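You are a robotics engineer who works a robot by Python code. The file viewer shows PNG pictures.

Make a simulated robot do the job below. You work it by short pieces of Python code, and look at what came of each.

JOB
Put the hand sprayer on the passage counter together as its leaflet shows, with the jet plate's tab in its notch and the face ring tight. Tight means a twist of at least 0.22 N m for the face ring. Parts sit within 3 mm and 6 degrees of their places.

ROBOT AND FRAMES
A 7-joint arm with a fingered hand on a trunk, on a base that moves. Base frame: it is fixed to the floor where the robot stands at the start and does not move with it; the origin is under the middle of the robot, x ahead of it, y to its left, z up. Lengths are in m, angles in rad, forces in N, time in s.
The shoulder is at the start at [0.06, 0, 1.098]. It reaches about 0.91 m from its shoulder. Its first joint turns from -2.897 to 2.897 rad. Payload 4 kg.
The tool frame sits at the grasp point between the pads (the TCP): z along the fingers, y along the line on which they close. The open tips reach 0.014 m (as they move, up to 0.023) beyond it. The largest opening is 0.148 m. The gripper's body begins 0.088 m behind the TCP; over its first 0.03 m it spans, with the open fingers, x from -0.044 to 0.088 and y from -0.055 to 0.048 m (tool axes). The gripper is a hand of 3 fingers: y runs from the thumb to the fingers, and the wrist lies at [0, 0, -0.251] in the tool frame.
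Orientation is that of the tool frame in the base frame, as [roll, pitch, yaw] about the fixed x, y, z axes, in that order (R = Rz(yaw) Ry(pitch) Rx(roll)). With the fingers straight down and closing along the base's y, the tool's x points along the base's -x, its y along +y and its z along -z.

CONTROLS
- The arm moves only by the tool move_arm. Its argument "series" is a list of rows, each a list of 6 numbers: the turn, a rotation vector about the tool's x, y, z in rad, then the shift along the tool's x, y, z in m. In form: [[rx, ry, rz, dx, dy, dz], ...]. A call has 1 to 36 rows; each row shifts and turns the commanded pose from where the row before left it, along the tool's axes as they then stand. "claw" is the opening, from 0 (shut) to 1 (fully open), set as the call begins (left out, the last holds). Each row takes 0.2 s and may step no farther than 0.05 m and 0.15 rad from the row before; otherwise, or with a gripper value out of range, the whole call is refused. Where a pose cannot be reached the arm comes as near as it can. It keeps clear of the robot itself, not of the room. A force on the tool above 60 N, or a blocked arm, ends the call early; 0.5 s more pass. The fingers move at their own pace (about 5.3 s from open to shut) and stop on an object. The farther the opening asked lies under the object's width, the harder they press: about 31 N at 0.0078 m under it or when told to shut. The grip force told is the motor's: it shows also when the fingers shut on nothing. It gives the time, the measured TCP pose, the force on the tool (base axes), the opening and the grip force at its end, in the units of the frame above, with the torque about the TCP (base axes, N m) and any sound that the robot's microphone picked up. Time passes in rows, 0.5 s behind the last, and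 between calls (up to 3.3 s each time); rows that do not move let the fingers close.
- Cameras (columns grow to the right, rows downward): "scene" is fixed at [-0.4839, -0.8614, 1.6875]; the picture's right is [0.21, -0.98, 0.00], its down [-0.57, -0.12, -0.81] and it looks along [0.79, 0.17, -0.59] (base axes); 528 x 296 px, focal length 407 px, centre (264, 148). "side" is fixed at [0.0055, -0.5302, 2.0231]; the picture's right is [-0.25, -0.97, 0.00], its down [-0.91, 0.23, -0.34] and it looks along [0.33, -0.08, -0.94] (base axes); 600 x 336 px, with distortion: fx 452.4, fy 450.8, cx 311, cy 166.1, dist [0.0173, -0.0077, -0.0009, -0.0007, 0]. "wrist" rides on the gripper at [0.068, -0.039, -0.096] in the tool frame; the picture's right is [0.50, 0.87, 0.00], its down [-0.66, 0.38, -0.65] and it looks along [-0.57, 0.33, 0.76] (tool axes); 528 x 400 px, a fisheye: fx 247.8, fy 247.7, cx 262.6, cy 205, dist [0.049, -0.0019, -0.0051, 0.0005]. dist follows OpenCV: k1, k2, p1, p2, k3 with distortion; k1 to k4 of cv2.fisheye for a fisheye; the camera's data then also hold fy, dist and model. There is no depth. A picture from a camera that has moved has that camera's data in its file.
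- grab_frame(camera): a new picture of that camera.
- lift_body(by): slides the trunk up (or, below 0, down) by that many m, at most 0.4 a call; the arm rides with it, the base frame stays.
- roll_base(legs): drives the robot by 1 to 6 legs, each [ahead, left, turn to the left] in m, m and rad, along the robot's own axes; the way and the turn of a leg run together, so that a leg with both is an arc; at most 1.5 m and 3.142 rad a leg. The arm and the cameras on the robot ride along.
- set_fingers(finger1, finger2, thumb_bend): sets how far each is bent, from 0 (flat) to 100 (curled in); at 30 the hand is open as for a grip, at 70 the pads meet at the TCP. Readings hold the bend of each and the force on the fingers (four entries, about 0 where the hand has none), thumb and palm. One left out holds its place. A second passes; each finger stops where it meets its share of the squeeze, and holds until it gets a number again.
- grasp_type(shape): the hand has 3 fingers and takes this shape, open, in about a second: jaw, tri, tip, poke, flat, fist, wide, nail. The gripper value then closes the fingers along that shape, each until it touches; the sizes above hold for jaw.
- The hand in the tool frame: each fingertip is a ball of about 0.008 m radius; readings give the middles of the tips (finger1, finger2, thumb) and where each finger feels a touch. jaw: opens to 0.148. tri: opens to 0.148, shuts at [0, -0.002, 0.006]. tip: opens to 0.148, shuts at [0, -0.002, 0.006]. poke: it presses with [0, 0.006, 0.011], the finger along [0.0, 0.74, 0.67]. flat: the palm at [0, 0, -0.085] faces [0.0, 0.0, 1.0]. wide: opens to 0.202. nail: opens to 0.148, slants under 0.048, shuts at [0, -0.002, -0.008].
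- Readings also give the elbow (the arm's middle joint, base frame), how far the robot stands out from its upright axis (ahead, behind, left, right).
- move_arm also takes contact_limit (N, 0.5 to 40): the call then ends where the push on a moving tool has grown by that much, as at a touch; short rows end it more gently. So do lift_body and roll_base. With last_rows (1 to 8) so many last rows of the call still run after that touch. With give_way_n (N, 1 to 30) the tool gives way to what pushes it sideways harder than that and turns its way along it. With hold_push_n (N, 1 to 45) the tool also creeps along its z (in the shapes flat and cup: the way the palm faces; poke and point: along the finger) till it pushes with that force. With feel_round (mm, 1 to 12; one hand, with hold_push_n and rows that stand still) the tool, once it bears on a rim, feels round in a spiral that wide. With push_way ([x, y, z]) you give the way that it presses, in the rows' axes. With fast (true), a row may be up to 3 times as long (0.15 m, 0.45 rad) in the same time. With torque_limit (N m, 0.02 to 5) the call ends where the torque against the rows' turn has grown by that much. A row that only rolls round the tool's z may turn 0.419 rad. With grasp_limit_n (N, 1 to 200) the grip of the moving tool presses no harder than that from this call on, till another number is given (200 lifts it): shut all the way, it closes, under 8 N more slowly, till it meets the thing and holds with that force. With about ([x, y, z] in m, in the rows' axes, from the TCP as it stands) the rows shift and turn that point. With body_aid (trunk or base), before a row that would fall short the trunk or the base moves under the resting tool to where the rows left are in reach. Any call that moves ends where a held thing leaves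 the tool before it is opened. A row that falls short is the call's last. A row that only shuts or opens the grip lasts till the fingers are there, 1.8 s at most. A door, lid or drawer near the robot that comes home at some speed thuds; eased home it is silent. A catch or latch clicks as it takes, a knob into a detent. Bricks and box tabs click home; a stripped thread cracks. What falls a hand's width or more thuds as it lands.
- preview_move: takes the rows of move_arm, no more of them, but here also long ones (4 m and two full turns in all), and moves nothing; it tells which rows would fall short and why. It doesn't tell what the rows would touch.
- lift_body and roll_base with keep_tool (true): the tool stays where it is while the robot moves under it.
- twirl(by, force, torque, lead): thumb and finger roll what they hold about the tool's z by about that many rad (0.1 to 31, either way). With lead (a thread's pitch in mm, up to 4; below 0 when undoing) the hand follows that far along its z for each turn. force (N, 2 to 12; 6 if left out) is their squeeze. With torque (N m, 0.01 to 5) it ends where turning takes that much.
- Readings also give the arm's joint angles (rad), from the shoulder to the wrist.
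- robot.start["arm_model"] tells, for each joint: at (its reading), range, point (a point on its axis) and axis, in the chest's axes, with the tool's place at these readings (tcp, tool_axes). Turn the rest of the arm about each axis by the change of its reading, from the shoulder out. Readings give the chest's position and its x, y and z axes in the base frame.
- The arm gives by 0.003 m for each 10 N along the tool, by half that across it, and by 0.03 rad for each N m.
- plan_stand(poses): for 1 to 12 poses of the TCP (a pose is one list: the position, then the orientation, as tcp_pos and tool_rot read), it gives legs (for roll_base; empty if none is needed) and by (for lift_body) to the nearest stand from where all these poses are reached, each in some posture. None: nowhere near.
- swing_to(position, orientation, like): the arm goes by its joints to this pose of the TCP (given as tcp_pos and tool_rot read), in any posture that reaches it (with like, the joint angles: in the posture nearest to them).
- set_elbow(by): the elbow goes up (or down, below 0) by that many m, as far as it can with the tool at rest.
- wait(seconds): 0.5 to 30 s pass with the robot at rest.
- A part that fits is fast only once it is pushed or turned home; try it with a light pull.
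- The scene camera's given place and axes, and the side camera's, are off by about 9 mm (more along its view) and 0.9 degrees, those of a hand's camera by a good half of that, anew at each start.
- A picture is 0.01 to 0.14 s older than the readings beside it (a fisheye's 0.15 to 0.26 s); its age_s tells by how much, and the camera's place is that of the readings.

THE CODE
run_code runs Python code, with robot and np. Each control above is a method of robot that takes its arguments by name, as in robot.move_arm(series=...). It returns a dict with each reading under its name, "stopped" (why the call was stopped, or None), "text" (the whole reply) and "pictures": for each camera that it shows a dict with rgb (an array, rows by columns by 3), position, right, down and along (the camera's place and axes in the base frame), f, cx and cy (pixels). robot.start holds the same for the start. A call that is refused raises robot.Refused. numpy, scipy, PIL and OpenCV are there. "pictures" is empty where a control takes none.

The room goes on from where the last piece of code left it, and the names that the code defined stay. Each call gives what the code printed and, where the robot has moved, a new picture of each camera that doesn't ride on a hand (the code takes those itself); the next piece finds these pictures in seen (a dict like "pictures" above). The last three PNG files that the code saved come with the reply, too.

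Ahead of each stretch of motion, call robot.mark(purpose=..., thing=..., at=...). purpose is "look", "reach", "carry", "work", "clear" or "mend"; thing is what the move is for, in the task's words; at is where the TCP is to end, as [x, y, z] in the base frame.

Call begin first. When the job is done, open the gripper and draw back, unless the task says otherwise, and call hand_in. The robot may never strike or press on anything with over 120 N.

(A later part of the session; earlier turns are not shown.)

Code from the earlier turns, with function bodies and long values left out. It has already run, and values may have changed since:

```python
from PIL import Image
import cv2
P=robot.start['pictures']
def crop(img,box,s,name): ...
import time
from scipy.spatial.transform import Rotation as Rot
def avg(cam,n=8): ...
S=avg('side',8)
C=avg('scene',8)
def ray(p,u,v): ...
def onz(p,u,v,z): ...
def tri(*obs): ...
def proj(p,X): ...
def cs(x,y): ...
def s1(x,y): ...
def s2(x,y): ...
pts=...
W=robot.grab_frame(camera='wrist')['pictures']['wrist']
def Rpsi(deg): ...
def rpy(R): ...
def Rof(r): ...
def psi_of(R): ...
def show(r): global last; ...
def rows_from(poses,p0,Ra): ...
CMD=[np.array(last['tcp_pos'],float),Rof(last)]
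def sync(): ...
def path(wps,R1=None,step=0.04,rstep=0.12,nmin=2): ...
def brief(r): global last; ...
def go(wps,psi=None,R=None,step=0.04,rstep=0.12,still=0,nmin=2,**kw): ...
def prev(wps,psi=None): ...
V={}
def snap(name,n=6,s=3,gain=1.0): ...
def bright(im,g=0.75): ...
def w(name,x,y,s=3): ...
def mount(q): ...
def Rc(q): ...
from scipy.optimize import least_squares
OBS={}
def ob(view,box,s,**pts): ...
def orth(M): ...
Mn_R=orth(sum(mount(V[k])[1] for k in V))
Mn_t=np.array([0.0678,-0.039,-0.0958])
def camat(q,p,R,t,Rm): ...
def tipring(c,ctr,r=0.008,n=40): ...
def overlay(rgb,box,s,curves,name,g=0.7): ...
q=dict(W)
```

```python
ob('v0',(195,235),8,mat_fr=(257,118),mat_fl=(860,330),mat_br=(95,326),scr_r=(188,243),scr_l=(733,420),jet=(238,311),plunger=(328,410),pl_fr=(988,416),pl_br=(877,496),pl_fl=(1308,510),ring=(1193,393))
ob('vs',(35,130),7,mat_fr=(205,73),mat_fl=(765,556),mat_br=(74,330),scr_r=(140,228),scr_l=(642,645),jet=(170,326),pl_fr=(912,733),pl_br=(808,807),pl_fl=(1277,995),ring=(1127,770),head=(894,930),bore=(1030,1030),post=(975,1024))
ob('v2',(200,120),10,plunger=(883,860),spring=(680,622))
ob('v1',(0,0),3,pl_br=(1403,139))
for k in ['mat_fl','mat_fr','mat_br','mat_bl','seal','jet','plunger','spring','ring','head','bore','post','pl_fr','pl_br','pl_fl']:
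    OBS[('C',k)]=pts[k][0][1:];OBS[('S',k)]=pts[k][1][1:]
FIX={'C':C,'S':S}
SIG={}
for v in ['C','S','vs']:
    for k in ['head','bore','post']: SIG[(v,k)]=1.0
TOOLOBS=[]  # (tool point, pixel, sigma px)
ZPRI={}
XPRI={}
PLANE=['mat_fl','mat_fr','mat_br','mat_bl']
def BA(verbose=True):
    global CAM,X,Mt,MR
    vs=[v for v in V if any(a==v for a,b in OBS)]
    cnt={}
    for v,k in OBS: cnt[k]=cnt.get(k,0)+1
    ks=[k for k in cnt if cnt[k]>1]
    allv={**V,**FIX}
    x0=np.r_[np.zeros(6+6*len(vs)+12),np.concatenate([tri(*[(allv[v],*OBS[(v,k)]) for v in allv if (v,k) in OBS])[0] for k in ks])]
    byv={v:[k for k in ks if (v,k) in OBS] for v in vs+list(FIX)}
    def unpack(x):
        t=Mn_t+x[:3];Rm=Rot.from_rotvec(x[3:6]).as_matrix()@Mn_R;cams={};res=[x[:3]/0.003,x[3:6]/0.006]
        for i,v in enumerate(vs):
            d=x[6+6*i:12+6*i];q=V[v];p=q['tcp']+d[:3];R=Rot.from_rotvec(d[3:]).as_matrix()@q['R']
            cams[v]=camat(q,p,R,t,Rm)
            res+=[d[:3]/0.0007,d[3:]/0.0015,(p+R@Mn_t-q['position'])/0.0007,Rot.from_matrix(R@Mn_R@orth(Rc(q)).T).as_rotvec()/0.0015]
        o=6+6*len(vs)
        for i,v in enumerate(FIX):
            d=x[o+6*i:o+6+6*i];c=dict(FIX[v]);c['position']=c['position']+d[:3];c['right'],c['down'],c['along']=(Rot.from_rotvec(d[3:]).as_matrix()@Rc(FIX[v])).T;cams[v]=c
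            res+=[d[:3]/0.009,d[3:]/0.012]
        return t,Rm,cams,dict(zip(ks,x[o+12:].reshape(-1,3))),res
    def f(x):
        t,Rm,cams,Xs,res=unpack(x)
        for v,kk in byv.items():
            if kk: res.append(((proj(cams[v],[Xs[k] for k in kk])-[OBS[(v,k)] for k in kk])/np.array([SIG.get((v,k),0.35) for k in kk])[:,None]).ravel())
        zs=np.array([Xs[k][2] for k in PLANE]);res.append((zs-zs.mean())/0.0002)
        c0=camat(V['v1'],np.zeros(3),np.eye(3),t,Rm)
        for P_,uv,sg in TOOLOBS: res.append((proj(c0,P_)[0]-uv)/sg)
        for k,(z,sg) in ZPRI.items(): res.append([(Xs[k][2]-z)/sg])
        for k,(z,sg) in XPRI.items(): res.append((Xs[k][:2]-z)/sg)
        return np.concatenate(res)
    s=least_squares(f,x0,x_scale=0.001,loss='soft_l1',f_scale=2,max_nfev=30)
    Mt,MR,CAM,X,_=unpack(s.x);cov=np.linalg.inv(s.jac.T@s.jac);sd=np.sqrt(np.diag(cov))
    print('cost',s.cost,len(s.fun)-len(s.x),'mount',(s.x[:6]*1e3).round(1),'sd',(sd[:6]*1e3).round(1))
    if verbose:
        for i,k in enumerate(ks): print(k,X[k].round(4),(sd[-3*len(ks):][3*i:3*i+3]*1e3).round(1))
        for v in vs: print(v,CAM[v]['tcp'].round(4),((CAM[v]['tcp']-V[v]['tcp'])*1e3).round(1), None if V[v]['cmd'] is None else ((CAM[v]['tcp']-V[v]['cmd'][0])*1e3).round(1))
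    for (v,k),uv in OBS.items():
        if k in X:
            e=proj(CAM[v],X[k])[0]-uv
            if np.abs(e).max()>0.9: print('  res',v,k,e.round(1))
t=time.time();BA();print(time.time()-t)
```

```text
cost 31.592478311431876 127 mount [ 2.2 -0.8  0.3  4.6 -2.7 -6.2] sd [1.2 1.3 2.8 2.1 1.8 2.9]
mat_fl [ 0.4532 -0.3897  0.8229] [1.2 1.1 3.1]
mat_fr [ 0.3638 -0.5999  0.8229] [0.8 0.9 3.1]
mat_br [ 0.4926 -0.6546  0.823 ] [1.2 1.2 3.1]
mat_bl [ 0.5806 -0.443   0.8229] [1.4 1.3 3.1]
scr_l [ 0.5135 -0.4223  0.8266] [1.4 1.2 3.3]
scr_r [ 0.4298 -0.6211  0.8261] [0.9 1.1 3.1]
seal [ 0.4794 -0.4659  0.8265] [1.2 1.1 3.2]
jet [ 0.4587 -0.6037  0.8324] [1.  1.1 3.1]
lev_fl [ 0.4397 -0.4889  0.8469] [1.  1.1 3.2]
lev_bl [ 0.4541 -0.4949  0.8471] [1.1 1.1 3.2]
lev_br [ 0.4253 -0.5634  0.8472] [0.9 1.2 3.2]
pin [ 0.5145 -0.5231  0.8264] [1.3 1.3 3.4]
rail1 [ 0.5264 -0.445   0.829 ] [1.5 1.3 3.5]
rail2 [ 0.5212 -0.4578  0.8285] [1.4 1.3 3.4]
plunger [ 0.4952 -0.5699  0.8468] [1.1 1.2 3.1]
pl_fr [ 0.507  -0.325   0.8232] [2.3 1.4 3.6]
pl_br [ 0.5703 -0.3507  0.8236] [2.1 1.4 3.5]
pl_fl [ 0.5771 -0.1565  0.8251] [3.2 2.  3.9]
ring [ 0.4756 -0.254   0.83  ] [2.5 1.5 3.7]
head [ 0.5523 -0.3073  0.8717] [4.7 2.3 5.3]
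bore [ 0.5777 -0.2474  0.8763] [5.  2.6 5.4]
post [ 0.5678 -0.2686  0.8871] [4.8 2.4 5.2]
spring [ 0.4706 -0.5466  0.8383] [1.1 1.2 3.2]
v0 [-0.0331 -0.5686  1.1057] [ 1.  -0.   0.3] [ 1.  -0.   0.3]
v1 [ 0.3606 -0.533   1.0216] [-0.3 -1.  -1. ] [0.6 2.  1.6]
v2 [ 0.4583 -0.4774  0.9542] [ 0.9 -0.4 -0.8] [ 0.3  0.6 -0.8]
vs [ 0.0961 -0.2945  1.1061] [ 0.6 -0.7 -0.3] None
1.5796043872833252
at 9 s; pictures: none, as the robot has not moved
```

```python
from scipy.ndimage import map_coordinates
def ortho(c,ctr,half,name=None,res=None,g=0.7,curves=(),yaw=0):
    n=900; res=2*half/n
    a=(np.arange(n)-n/2+.5)*res
    # picture up = +x, picture left = +y (turned by yaw)
    U=np.array([np.cos(yaw),np.sin(yaw),0]);Lf=np.array([-np.sin(yaw),np.cos(yaw),0])
    G=np.array(ctr)-a[:,None,None]*U-a[None,:,None]*Lf
    uv=proj(c,G.reshape(-1,3)).reshape(n,n,2).astype(np.float32)
    im=cv2.remap(c['rgb'].astype(np.float32),uv[...,0],uv[...,1],cv2.INTER_CUBIC)
    im=bright(im,g).astype(np.uint8).copy()
    for r_ in curves: cv2.circle(im,(n//2,n//2),int(round(r_/res)),(255,0,0),1,cv2.LINE_AA)
    cv2.drawMarker(im,(n//2,n//2),(255,0,0),cv2.MARKER_CROSS,14,1)
    if name: Image.fromarray(im).save(name)
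    return im
def circ(ctr,r,n=72):
    th=np.linspace(0,2*np.pi,n);return np.array(ctr)+r*np.stack([np.cos(th),np.sin(th),0*th],1)
c=CAM['v2']
def p2(x,y): return (170+x/5-.5,5+y/5-.5)
for nm,a,b,z in [('seal out',(499,498),(670,498),.8255),('seal in',(521,498),(646,498),.8255),('jet',(348,1056),(483,1060),.8324),('spring',(466,886),(515,886),.8383),('plunger',(568,1003),(614,1003),.8468)]:
    print(nm,np.linalg.norm(onz(c,*p2(*a),z)-onz(c,*p2(*b),z)))
go([[0.4790,-0.4665,0.860]],-110,claw=0.042/0.1482)
q=snap('v3')
```

```text
seal out 0.031579168338551004
seal in 0.023070234562509753
jet 0.03266738816587345
spring 0.01025164549885855
plunger 0.010048944182977344
clock: 9.6 | tcp_pos: [0.4811, -0.467, 0.86] | tool_rot: [3.142, -0.004, 1.223] | contact_force: [-1.1, -0.1, -0.6] | moment: [0.01, -0.03, 0.0] | finger_gap: 0.0414 | finger_force: 0.1 | bend: [63.0, 63.0, 52.0] | finger forces: [0.1, 0.0, 0.1, 0.0, 0.0, 0.1] | fingertips: [[0.0245, 0.0141, -0.0076], [-0.0248, 0.0148, -0.0085], [0.0006, -0.0295, -0.0079]] | joint angles: [-0.276, 0.714, -0.384, 1.777, 0.382, 0.726, -0.356] | joints allow a turn about the tool's z of: [3.84, -3.665] | stopped: None | psi -109.9
  meas-cmd mm [ 2.1 -0.5  0. ] rot [ 0.0039 -0.001   0.0013]
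at 10 s; pictures: scene, side, w.png
```

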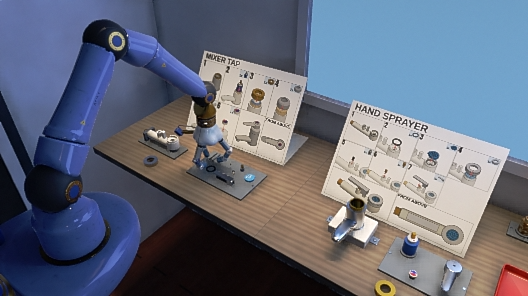

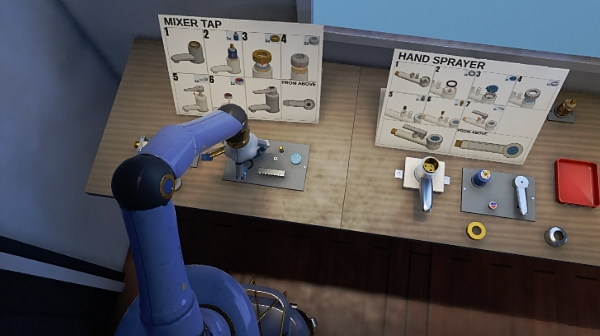

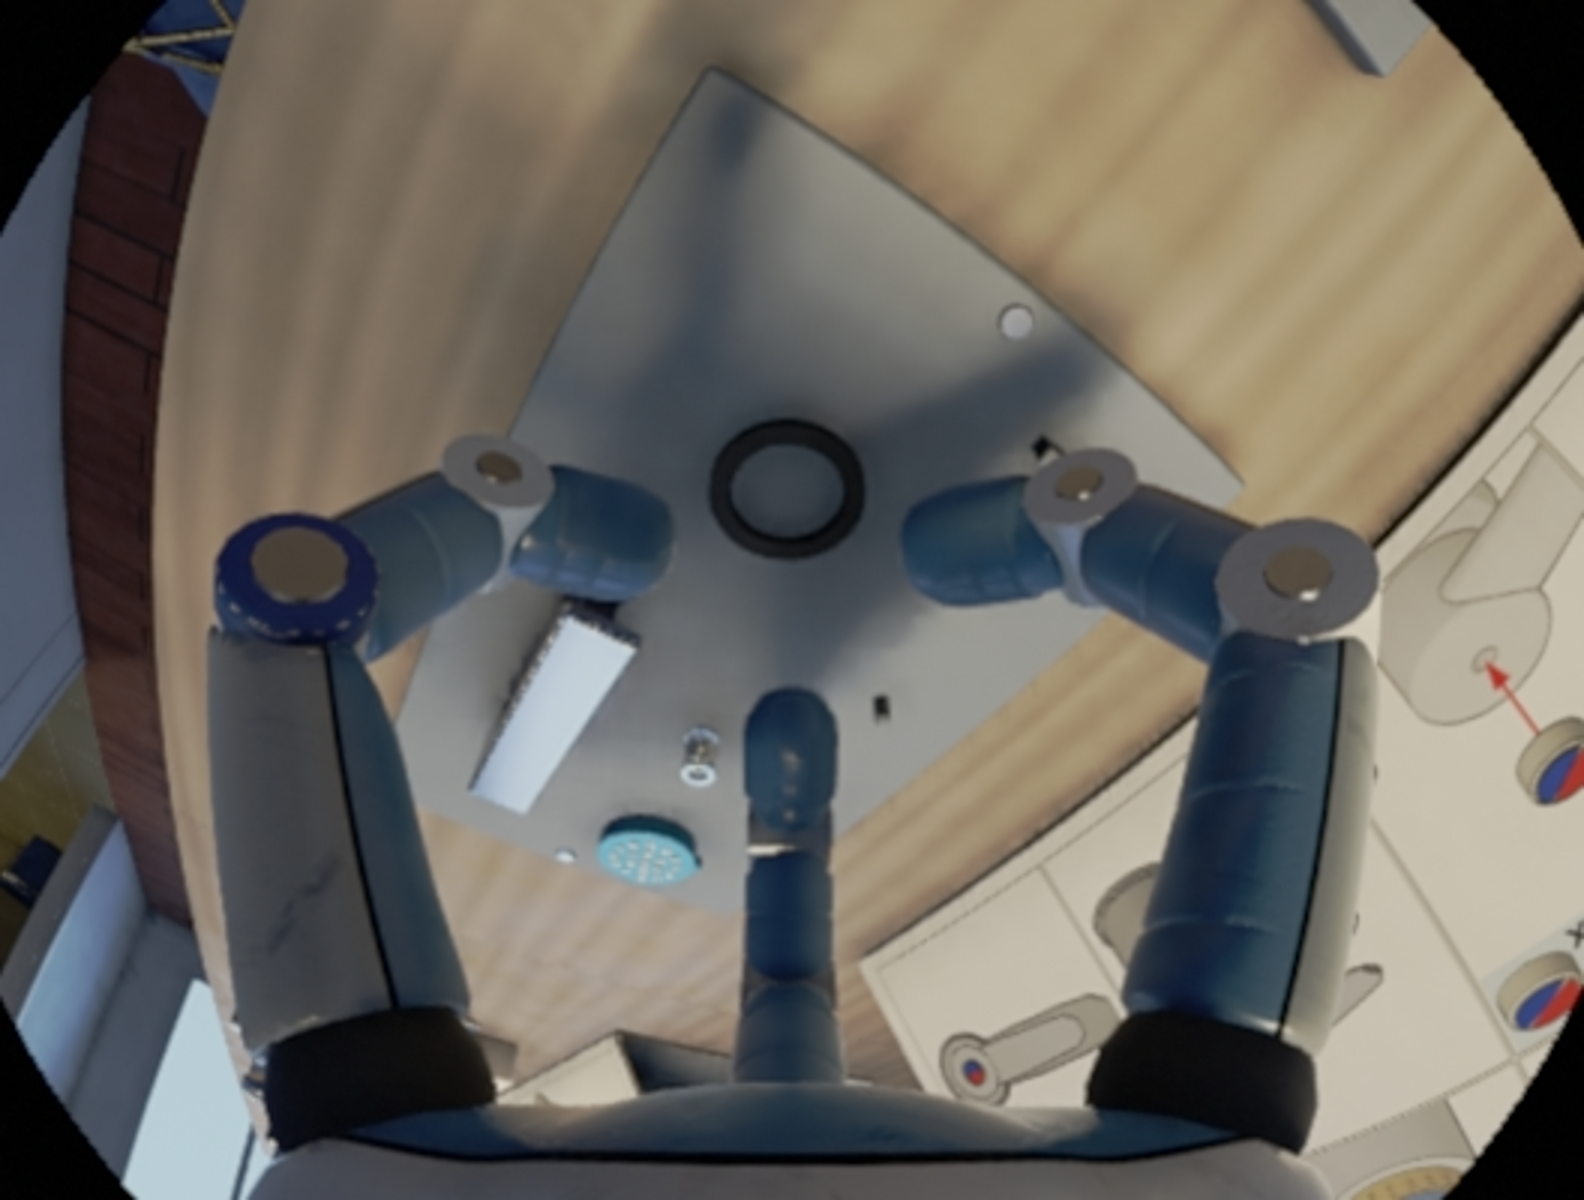

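```python
ob('v3',(0,0),3,mat_fl=(711,68),mat_bl=(1245,485),scr_l=(1017,323),scr_r=(566,856),seal=(787,489),jet=(648,858),lev_br=(523,814),lev_fr=(470,792),pl_fr=(1382,75),spring=(699,773))
del OBS[('v3','pl_fr')]; ob('v3',(0,0),3,pl_br=(1384,73))
BA()
c=CAM['v3'];print(c['R'].T@(X['seal']-c['tcp']))
crop(bright(V['v3']['rgb']),(145,185,305,305),9,'a.png')
```

```text
cost 40.69569089552084 152 mount [ 2.1 -0.5  0.4  4.8 -2.1 -6.5] sd [1.1 1.3 2.9 1.9 1.6 2.8]
mat_fl [ 0.4539 -0.3892  0.822 ] [1.1 1.  3. ]
mat_fr [ 0.3644 -0.5999  0.822 ] [0.8 0.8 3. ]
mat_br [ 0.4934 -0.6546  0.8221] [1.1 1.1 3. ]
mat_bl [ 0.5819 -0.4428  0.8221] [1.2 1.3 3. ]
scr_l [ 0.5148 -0.4217  0.825 ] [1.2 1.2 3.1]
scr_r [ 0.4306 -0.6212  0.8249] [0.8 1.  3. ]
seal [ 0.4804 -0.4656  0.8246] [1.  1.1 3. ]
jet [ 0.4597 -0.6038  0.8311] [0.9 1.  3. ]
lev_fl [ 0.4405 -0.4886  0.8459] [1.  1.  3.1]
lev_bl [ 0.4549 -0.4947  0.8461] [1.  1.1 3.1]
lev_fr [ 0.4113 -0.5569  0.8464] [0.9 1.  3. ]
lev_br [ 0.4258 -0.5631  0.8466] [0.9 1.  3. ]
pin [ 0.5155 -0.5229  0.8253] [1.2 1.3 3.3]
rail1 [ 0.5275 -0.4446  0.8278] [1.3 1.2 3.4]
rail2 [ 0.5223 -0.4575  0.8273] [1.3 1.2 3.3]
plunger [ 0.4962 -0.5698  0.8458] [1.  1.2 3.1]
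pl_fr [ 0.5081 -0.3243  0.8219] [2.2 1.3 3.5]
pl_br [ 0.5714 -0.3499  0.8224] [2.  1.3 3.4]
pl_fl [ 0.5785 -0.1554  0.8237] [3.1 1.9 3.8]
ring [ 0.4765 -0.2532  0.8288] [2.4 1.4 3.5]
head [ 0.5535 -0.3066  0.8705] [4.6 2.3 5.2]
bore [ 0.579  -0.2465  0.8751] [4.9 2.5 5.3]
post [ 0.569  -0.2678  0.8859] [4.8 2.4 5.2]
spring [ 0.4717 -0.5467  0.8366] [0.9 1.2 3. ]
v0 [-0.0331 -0.5687  1.1057] [ 1.  -0.1  0.3] [ 1.  -0.1  0.3]
v1 [ 0.3608 -0.5327  1.0215] [-0.1 -0.7 -1.1] [0.8 2.3 1.5]
v2 [ 0.4588 -0.4768  0.9541] [ 1.4  0.2 -0.9] [ 0.8  1.2 -0.9]
vs [ 0.0961 -0.2944  1.1062] [ 0.6 -0.6 -0.2] None
v3 [ 0.4804 -0.4674  0.8597] [-0.7 -0.4 -0.3] [ 1.4 -0.9 -0.3]
[ 0.00161121 -0.00056869  0.03510214]
at 10 s; pictures: a.png
```

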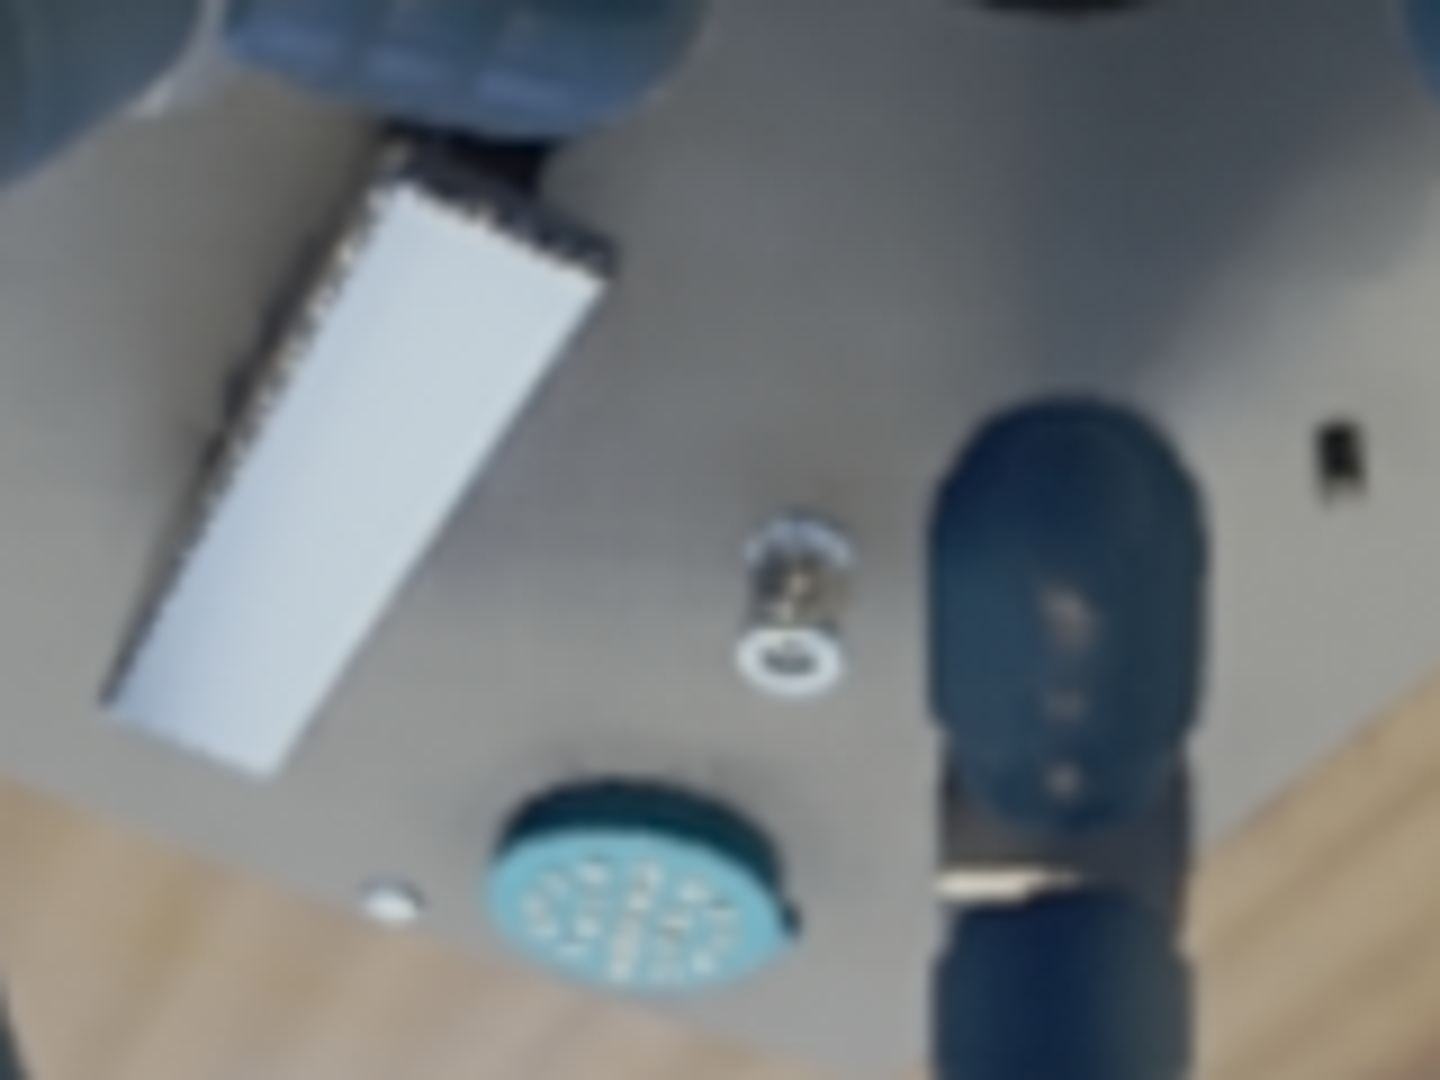

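```python
robot.mark(purpose='reach',thing='seal ring',at=[0.4802,-0.4656,0.822])
go([[0.4792,-0.4652,0.829]],step=0.015)
def still(n,**kw):
    r=brief(robot.move_arm(series=[[0.]*6]*n,**kw))
    if 'hold_push_n' in kw or 'give_way_n' in kw or r['stopped']: sync()
    return r
still(8,hold_push_n=3)
q=snap('v4');print(q['position']-q['R']@Mn_t)
```

```text
clock: 10.5 | tcp_pos: [0.48, -0.466, 0.8307] | tool_rot: [3.14, -0.004, 1.223] | contact_force: [-0.3, -0.6, -1.0] | moment: [-0.03, -0.02, 0.01] | finger_gap: 0.0409 | finger_force: 0.1 | bend: [63.0, 63.0, 52.0] | finger forces: [0.1, 0.0, 0.0, 0.0, 0.2, 0.0] | fingertips: [[0.0252, 0.015, -0.0078], [-0.0248, 0.0148, -0.0085], [0.0006, -0.0295, -0.0079]] | joint angles: [-0.257, 0.768, -0.353, 1.784, 0.407, 0.661, -0.372] | joints allow a turn about the tool's z of: [3.84, -3.84] | stopped: None | psi -109.9
  meas-cmd mm [ 0.8 -0.8  1.7] rot [ 0.0032 -0.0029  0.0013]
clock: 12.4 | tcp_pos: [0.4796, -0.4651, 0.8274] | tool_rot: [3.14, -0.004, 1.223] | contact_force: [-0.2, 0.0, 2.3] | mean force: [-0.11, 0.17, 1.89] | moment: [-0.01, -0.06, -0.02] | finger_gap: 0.0416 | finger_force: 0.1 | bend: [63.0, 63.0, 52.0] | finger forces: [1.6, 0.4, 0.0, 0.1, 0.1, 0.1] | fingertips: [[0.0252, 0.0144, -0.0076], [-0.0248, 0.0148, -0.0085], [0.0006, -0.0295, -0.0079]] | touch: [[0.021, 0.0125, -0.0009], [-0.0229, 0.0099, 0.0005], -] | joint angles: [-0.253, 0.775, -0.349, 1.782, 0.41, 0.656, -0.374] | joints allow a turn about the tool's z of: [3.84, -3.84] | stopped: None | psi -109.9
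[ 0.48143095 -0.46432425  0.8283918 ]
at 12 s; pictures: scene, side, w.png
```

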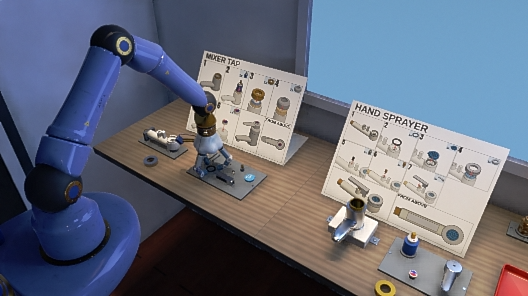

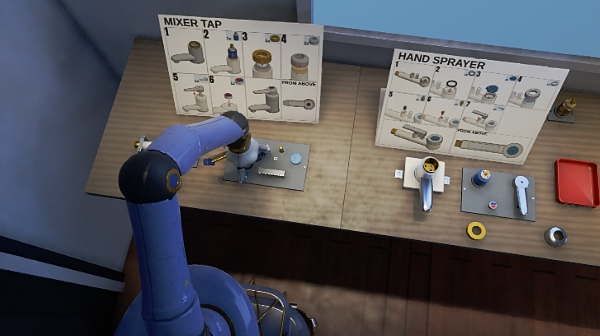

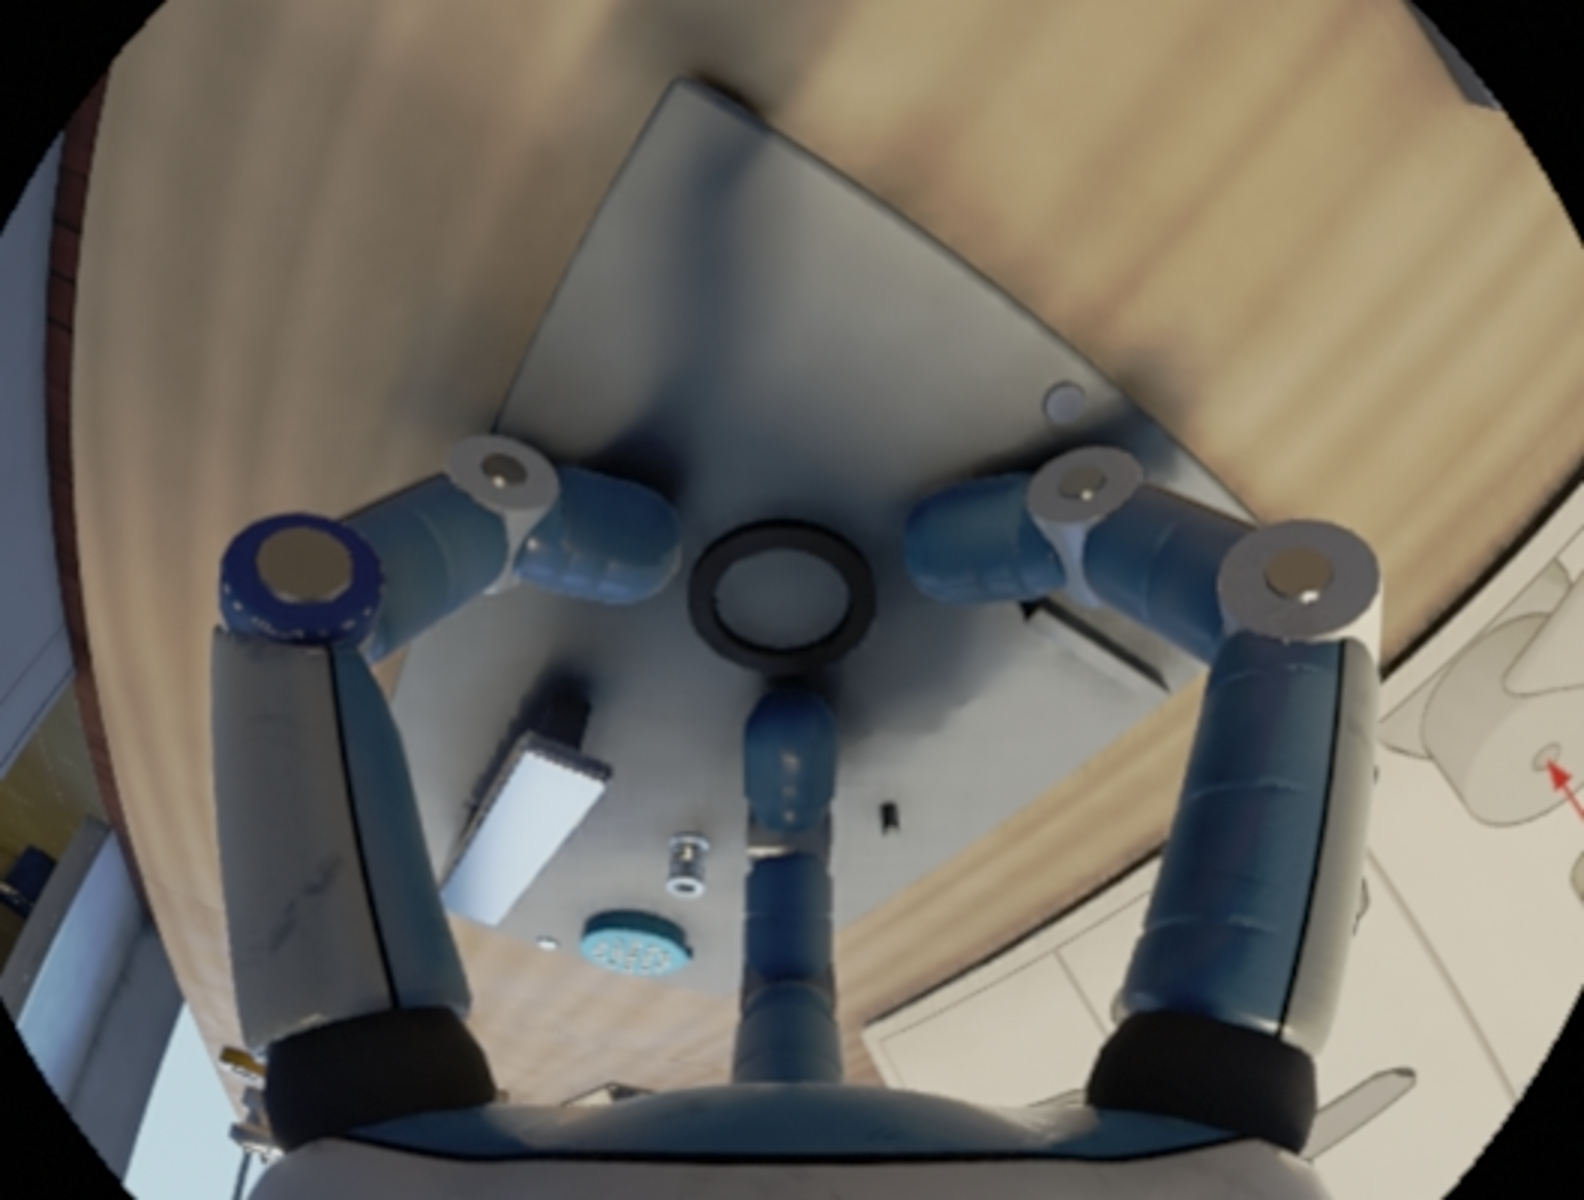

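```python
still(6,claw=0.0,grasp_limit_n=5,hold_push_n=3)
q=snap('v5');print(q['position']-q['R']@Mn_t)
crop(bright(q['rgb'],.55),(190,140,340,270),8,'a.png')
```

```text
clock: 14.8 | tcp_pos: [0.4797, -0.4653, 0.8275] | tool_rot: [3.14, -0.004, 1.223] | contact_force: [0.9, -0.1, 3.1] | mean force: [0.71, -0.62, 2.85] | moment: [-0.02, -0.05, -0.01] | finger_gap: 0.0264 | finger_force: 5.3 | bend: [70.0, 69.0, 55.0] | finger forces: [3.9, 5.4, 0.0, 0.1, 3.6, 0.1] | fingertips: [[0.0166, 0.0098, -0.009], [-0.0179, 0.01, -0.0093], [0.0005, -0.023, -0.0087]] | touch: [[0.0121, 0.0081, -0.0016], [-0.0144, 0.0062, -0.0018], [0.0006, -0.0167, -0.0021]] | joint angles: [-0.255, 0.775, -0.349, 1.782, 0.408, 0.656, -0.374] | joints allow a turn about the tool's z of: [3.84, -3.84] | stopped: None | psi -109.9
[ 0.48153095 -0.46442425  0.8283918 ]
at 15 s; pictures: scene, side, w.png, a.png
```

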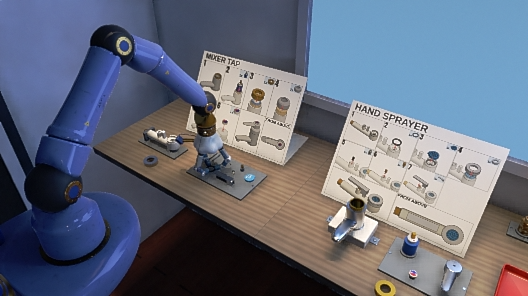

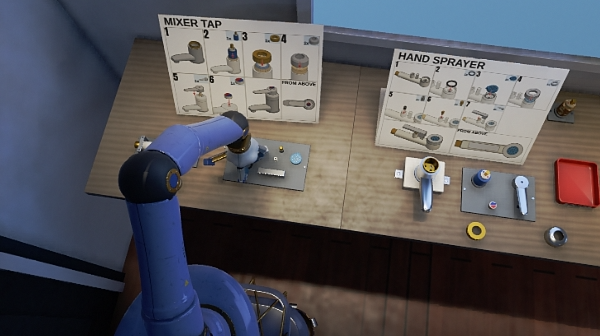

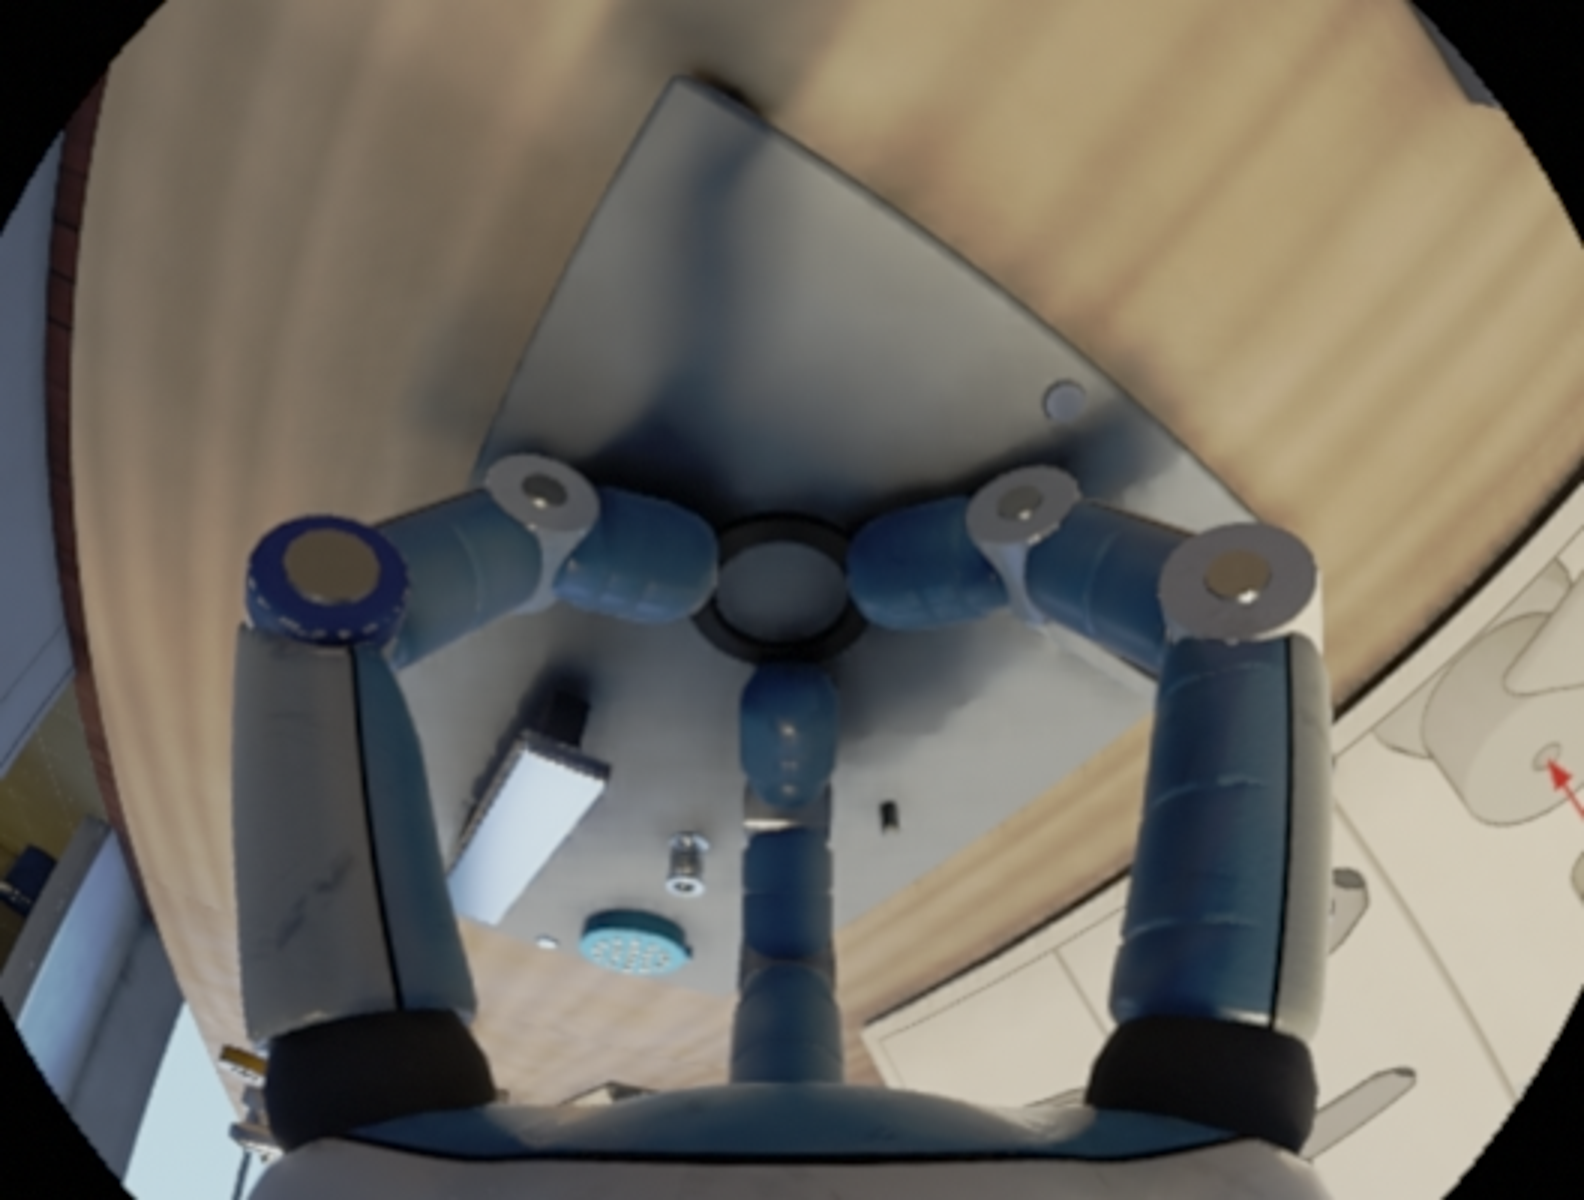

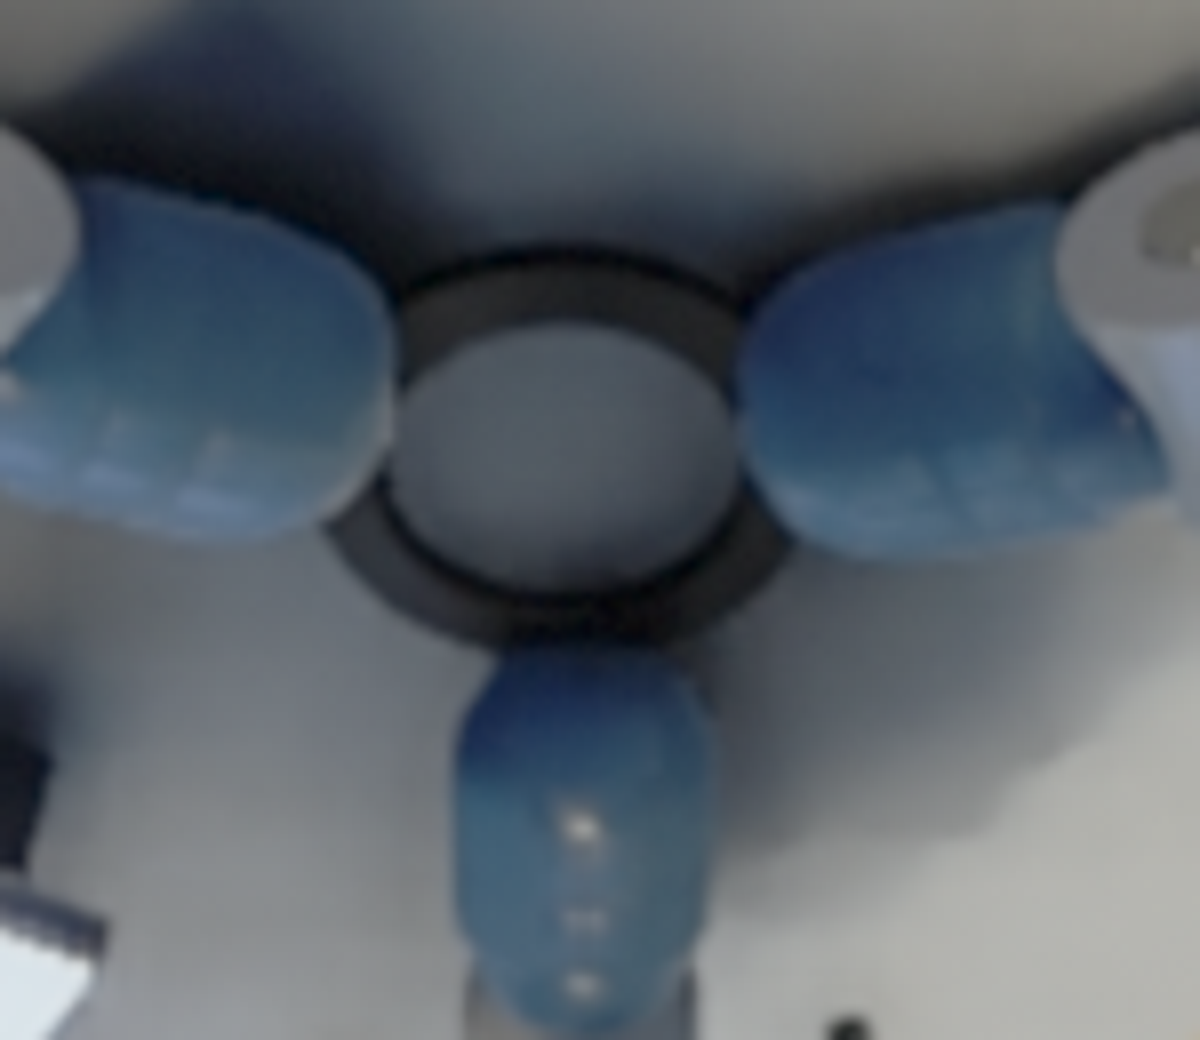

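```python
robot.mark(purpose='carry',thing='seal ring',at=[0.553,-0.307,0.878])
go([CMD[0]+[0,0,0.03]],step=0.008)
q=snap('v6')
```

```text
clock: 16.9 | tcp_pos: [0.48, -0.4665, 0.8569] | tool_rot: [3.14, -0.004, 1.223] | contact_force: [0.0, 0.0, -0.4] | moment: [0.0, 0.01, 0.01] | finger_gap: 0.0265 | finger_force: 4.9 | bend: [70.0, 69.0, 55.0] | finger forces: [3.1, 3.3, 0.0, 0.0, 3.0, 0.0] | fingertips: [[0.0166, 0.0098, -0.009], [-0.0177, 0.0097, -0.0083], [0.0005, -0.023, -0.0087]] | touch: [[0.012, 0.0072, -0.0018], [-0.0138, 0.0056, -0.0009], [0.0001, -0.0177, -0.0022]] | joint angles: [-0.271, 0.716, -0.374, 1.78, 0.379, 0.716, -0.351] | joints allow a turn about the tool's z of: [3.84, -3.84] | stopped: None | psi -109.9
  meas-cmd mm [ 0.3 -1.2 -0.6] rot [0. 0. 0.]
at 17 s; pictures: scene, side, w.png
```

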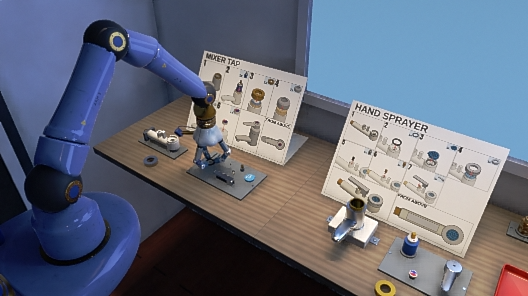

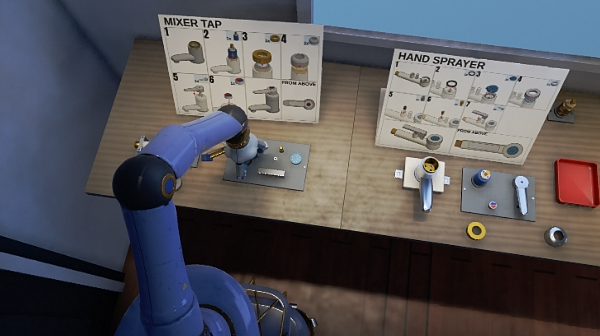

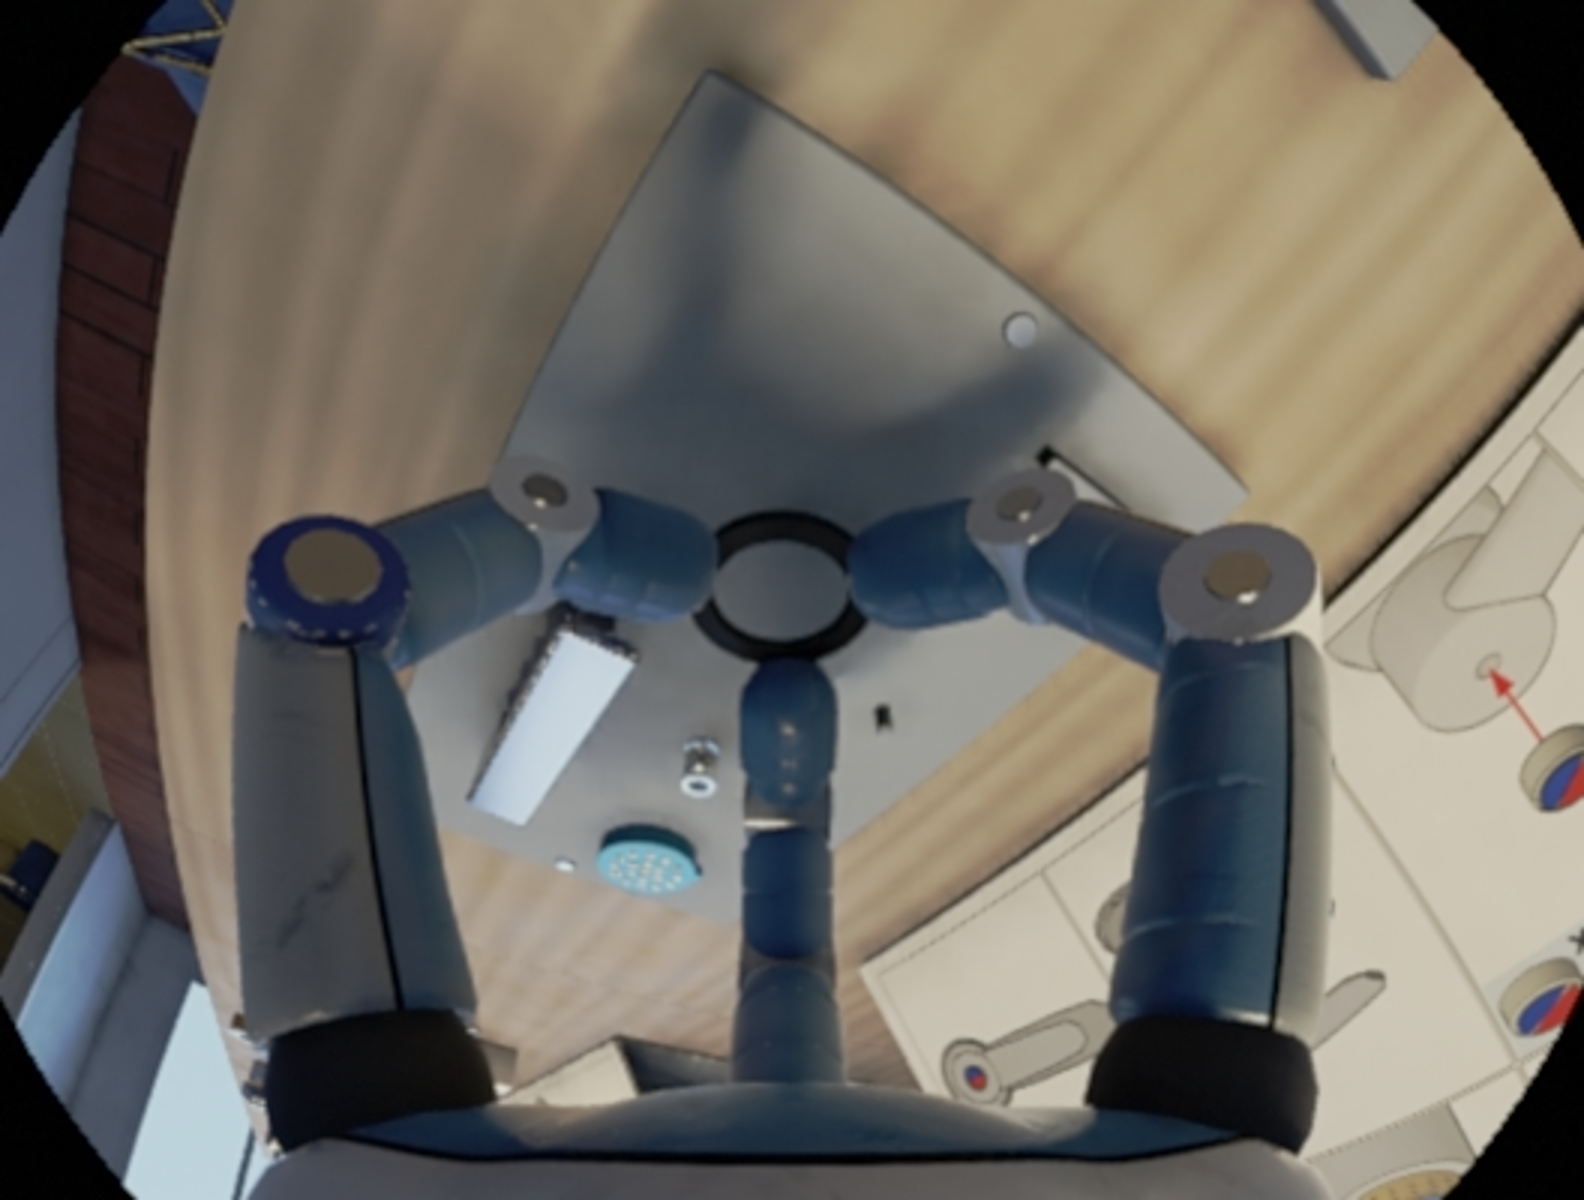

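```python
go([[0.497,-0.43,0.898],[0.537,-0.346,0.915]],-143,step=0.03)
q=snap('v7')
crop(bright(q['rgb'],1),(185,0,345,150),8,'a.png')
```

```text
clock: 18.8 | tcp_pos: [0.5381, -0.3476, 0.913] | tool_rot: [3.14, 0.009, 0.645] | contact_force: [0.1, -0.4, 0.2] | moment: [0.01, 0.03, -0.05] | finger_gap: 0.0265 | finger_force: 4.9 | bend: [70.0, 69.0, 55.0] | finger forces: [3.1, 3.2, 0.0, 0.1, 3.0, 0.0] | fingertips: [[0.0166, 0.0098, -0.009], [-0.0177, 0.0097, -0.0083], [0.0005, -0.023, -0.0087]] | touch: [[0.0129, 0.0065, -0.0021], [-0.0143, 0.0064, -0.0011], [0.0, -0.0166, -0.0014]] | joint angles: [-0.642, 0.7, -0.536, 1.644, 0.417, 0.92, 0.485] | joints allow a turn about the tool's z of: [2.967, -4.538] | stopped: None | psi -143.0
  meas-cmd mm [ 1.1 -1.6 -2. ] rot [-0.0067  0.0062 -0.0008]
at 19 s; pictures: scene, side, w.png, a.png
```

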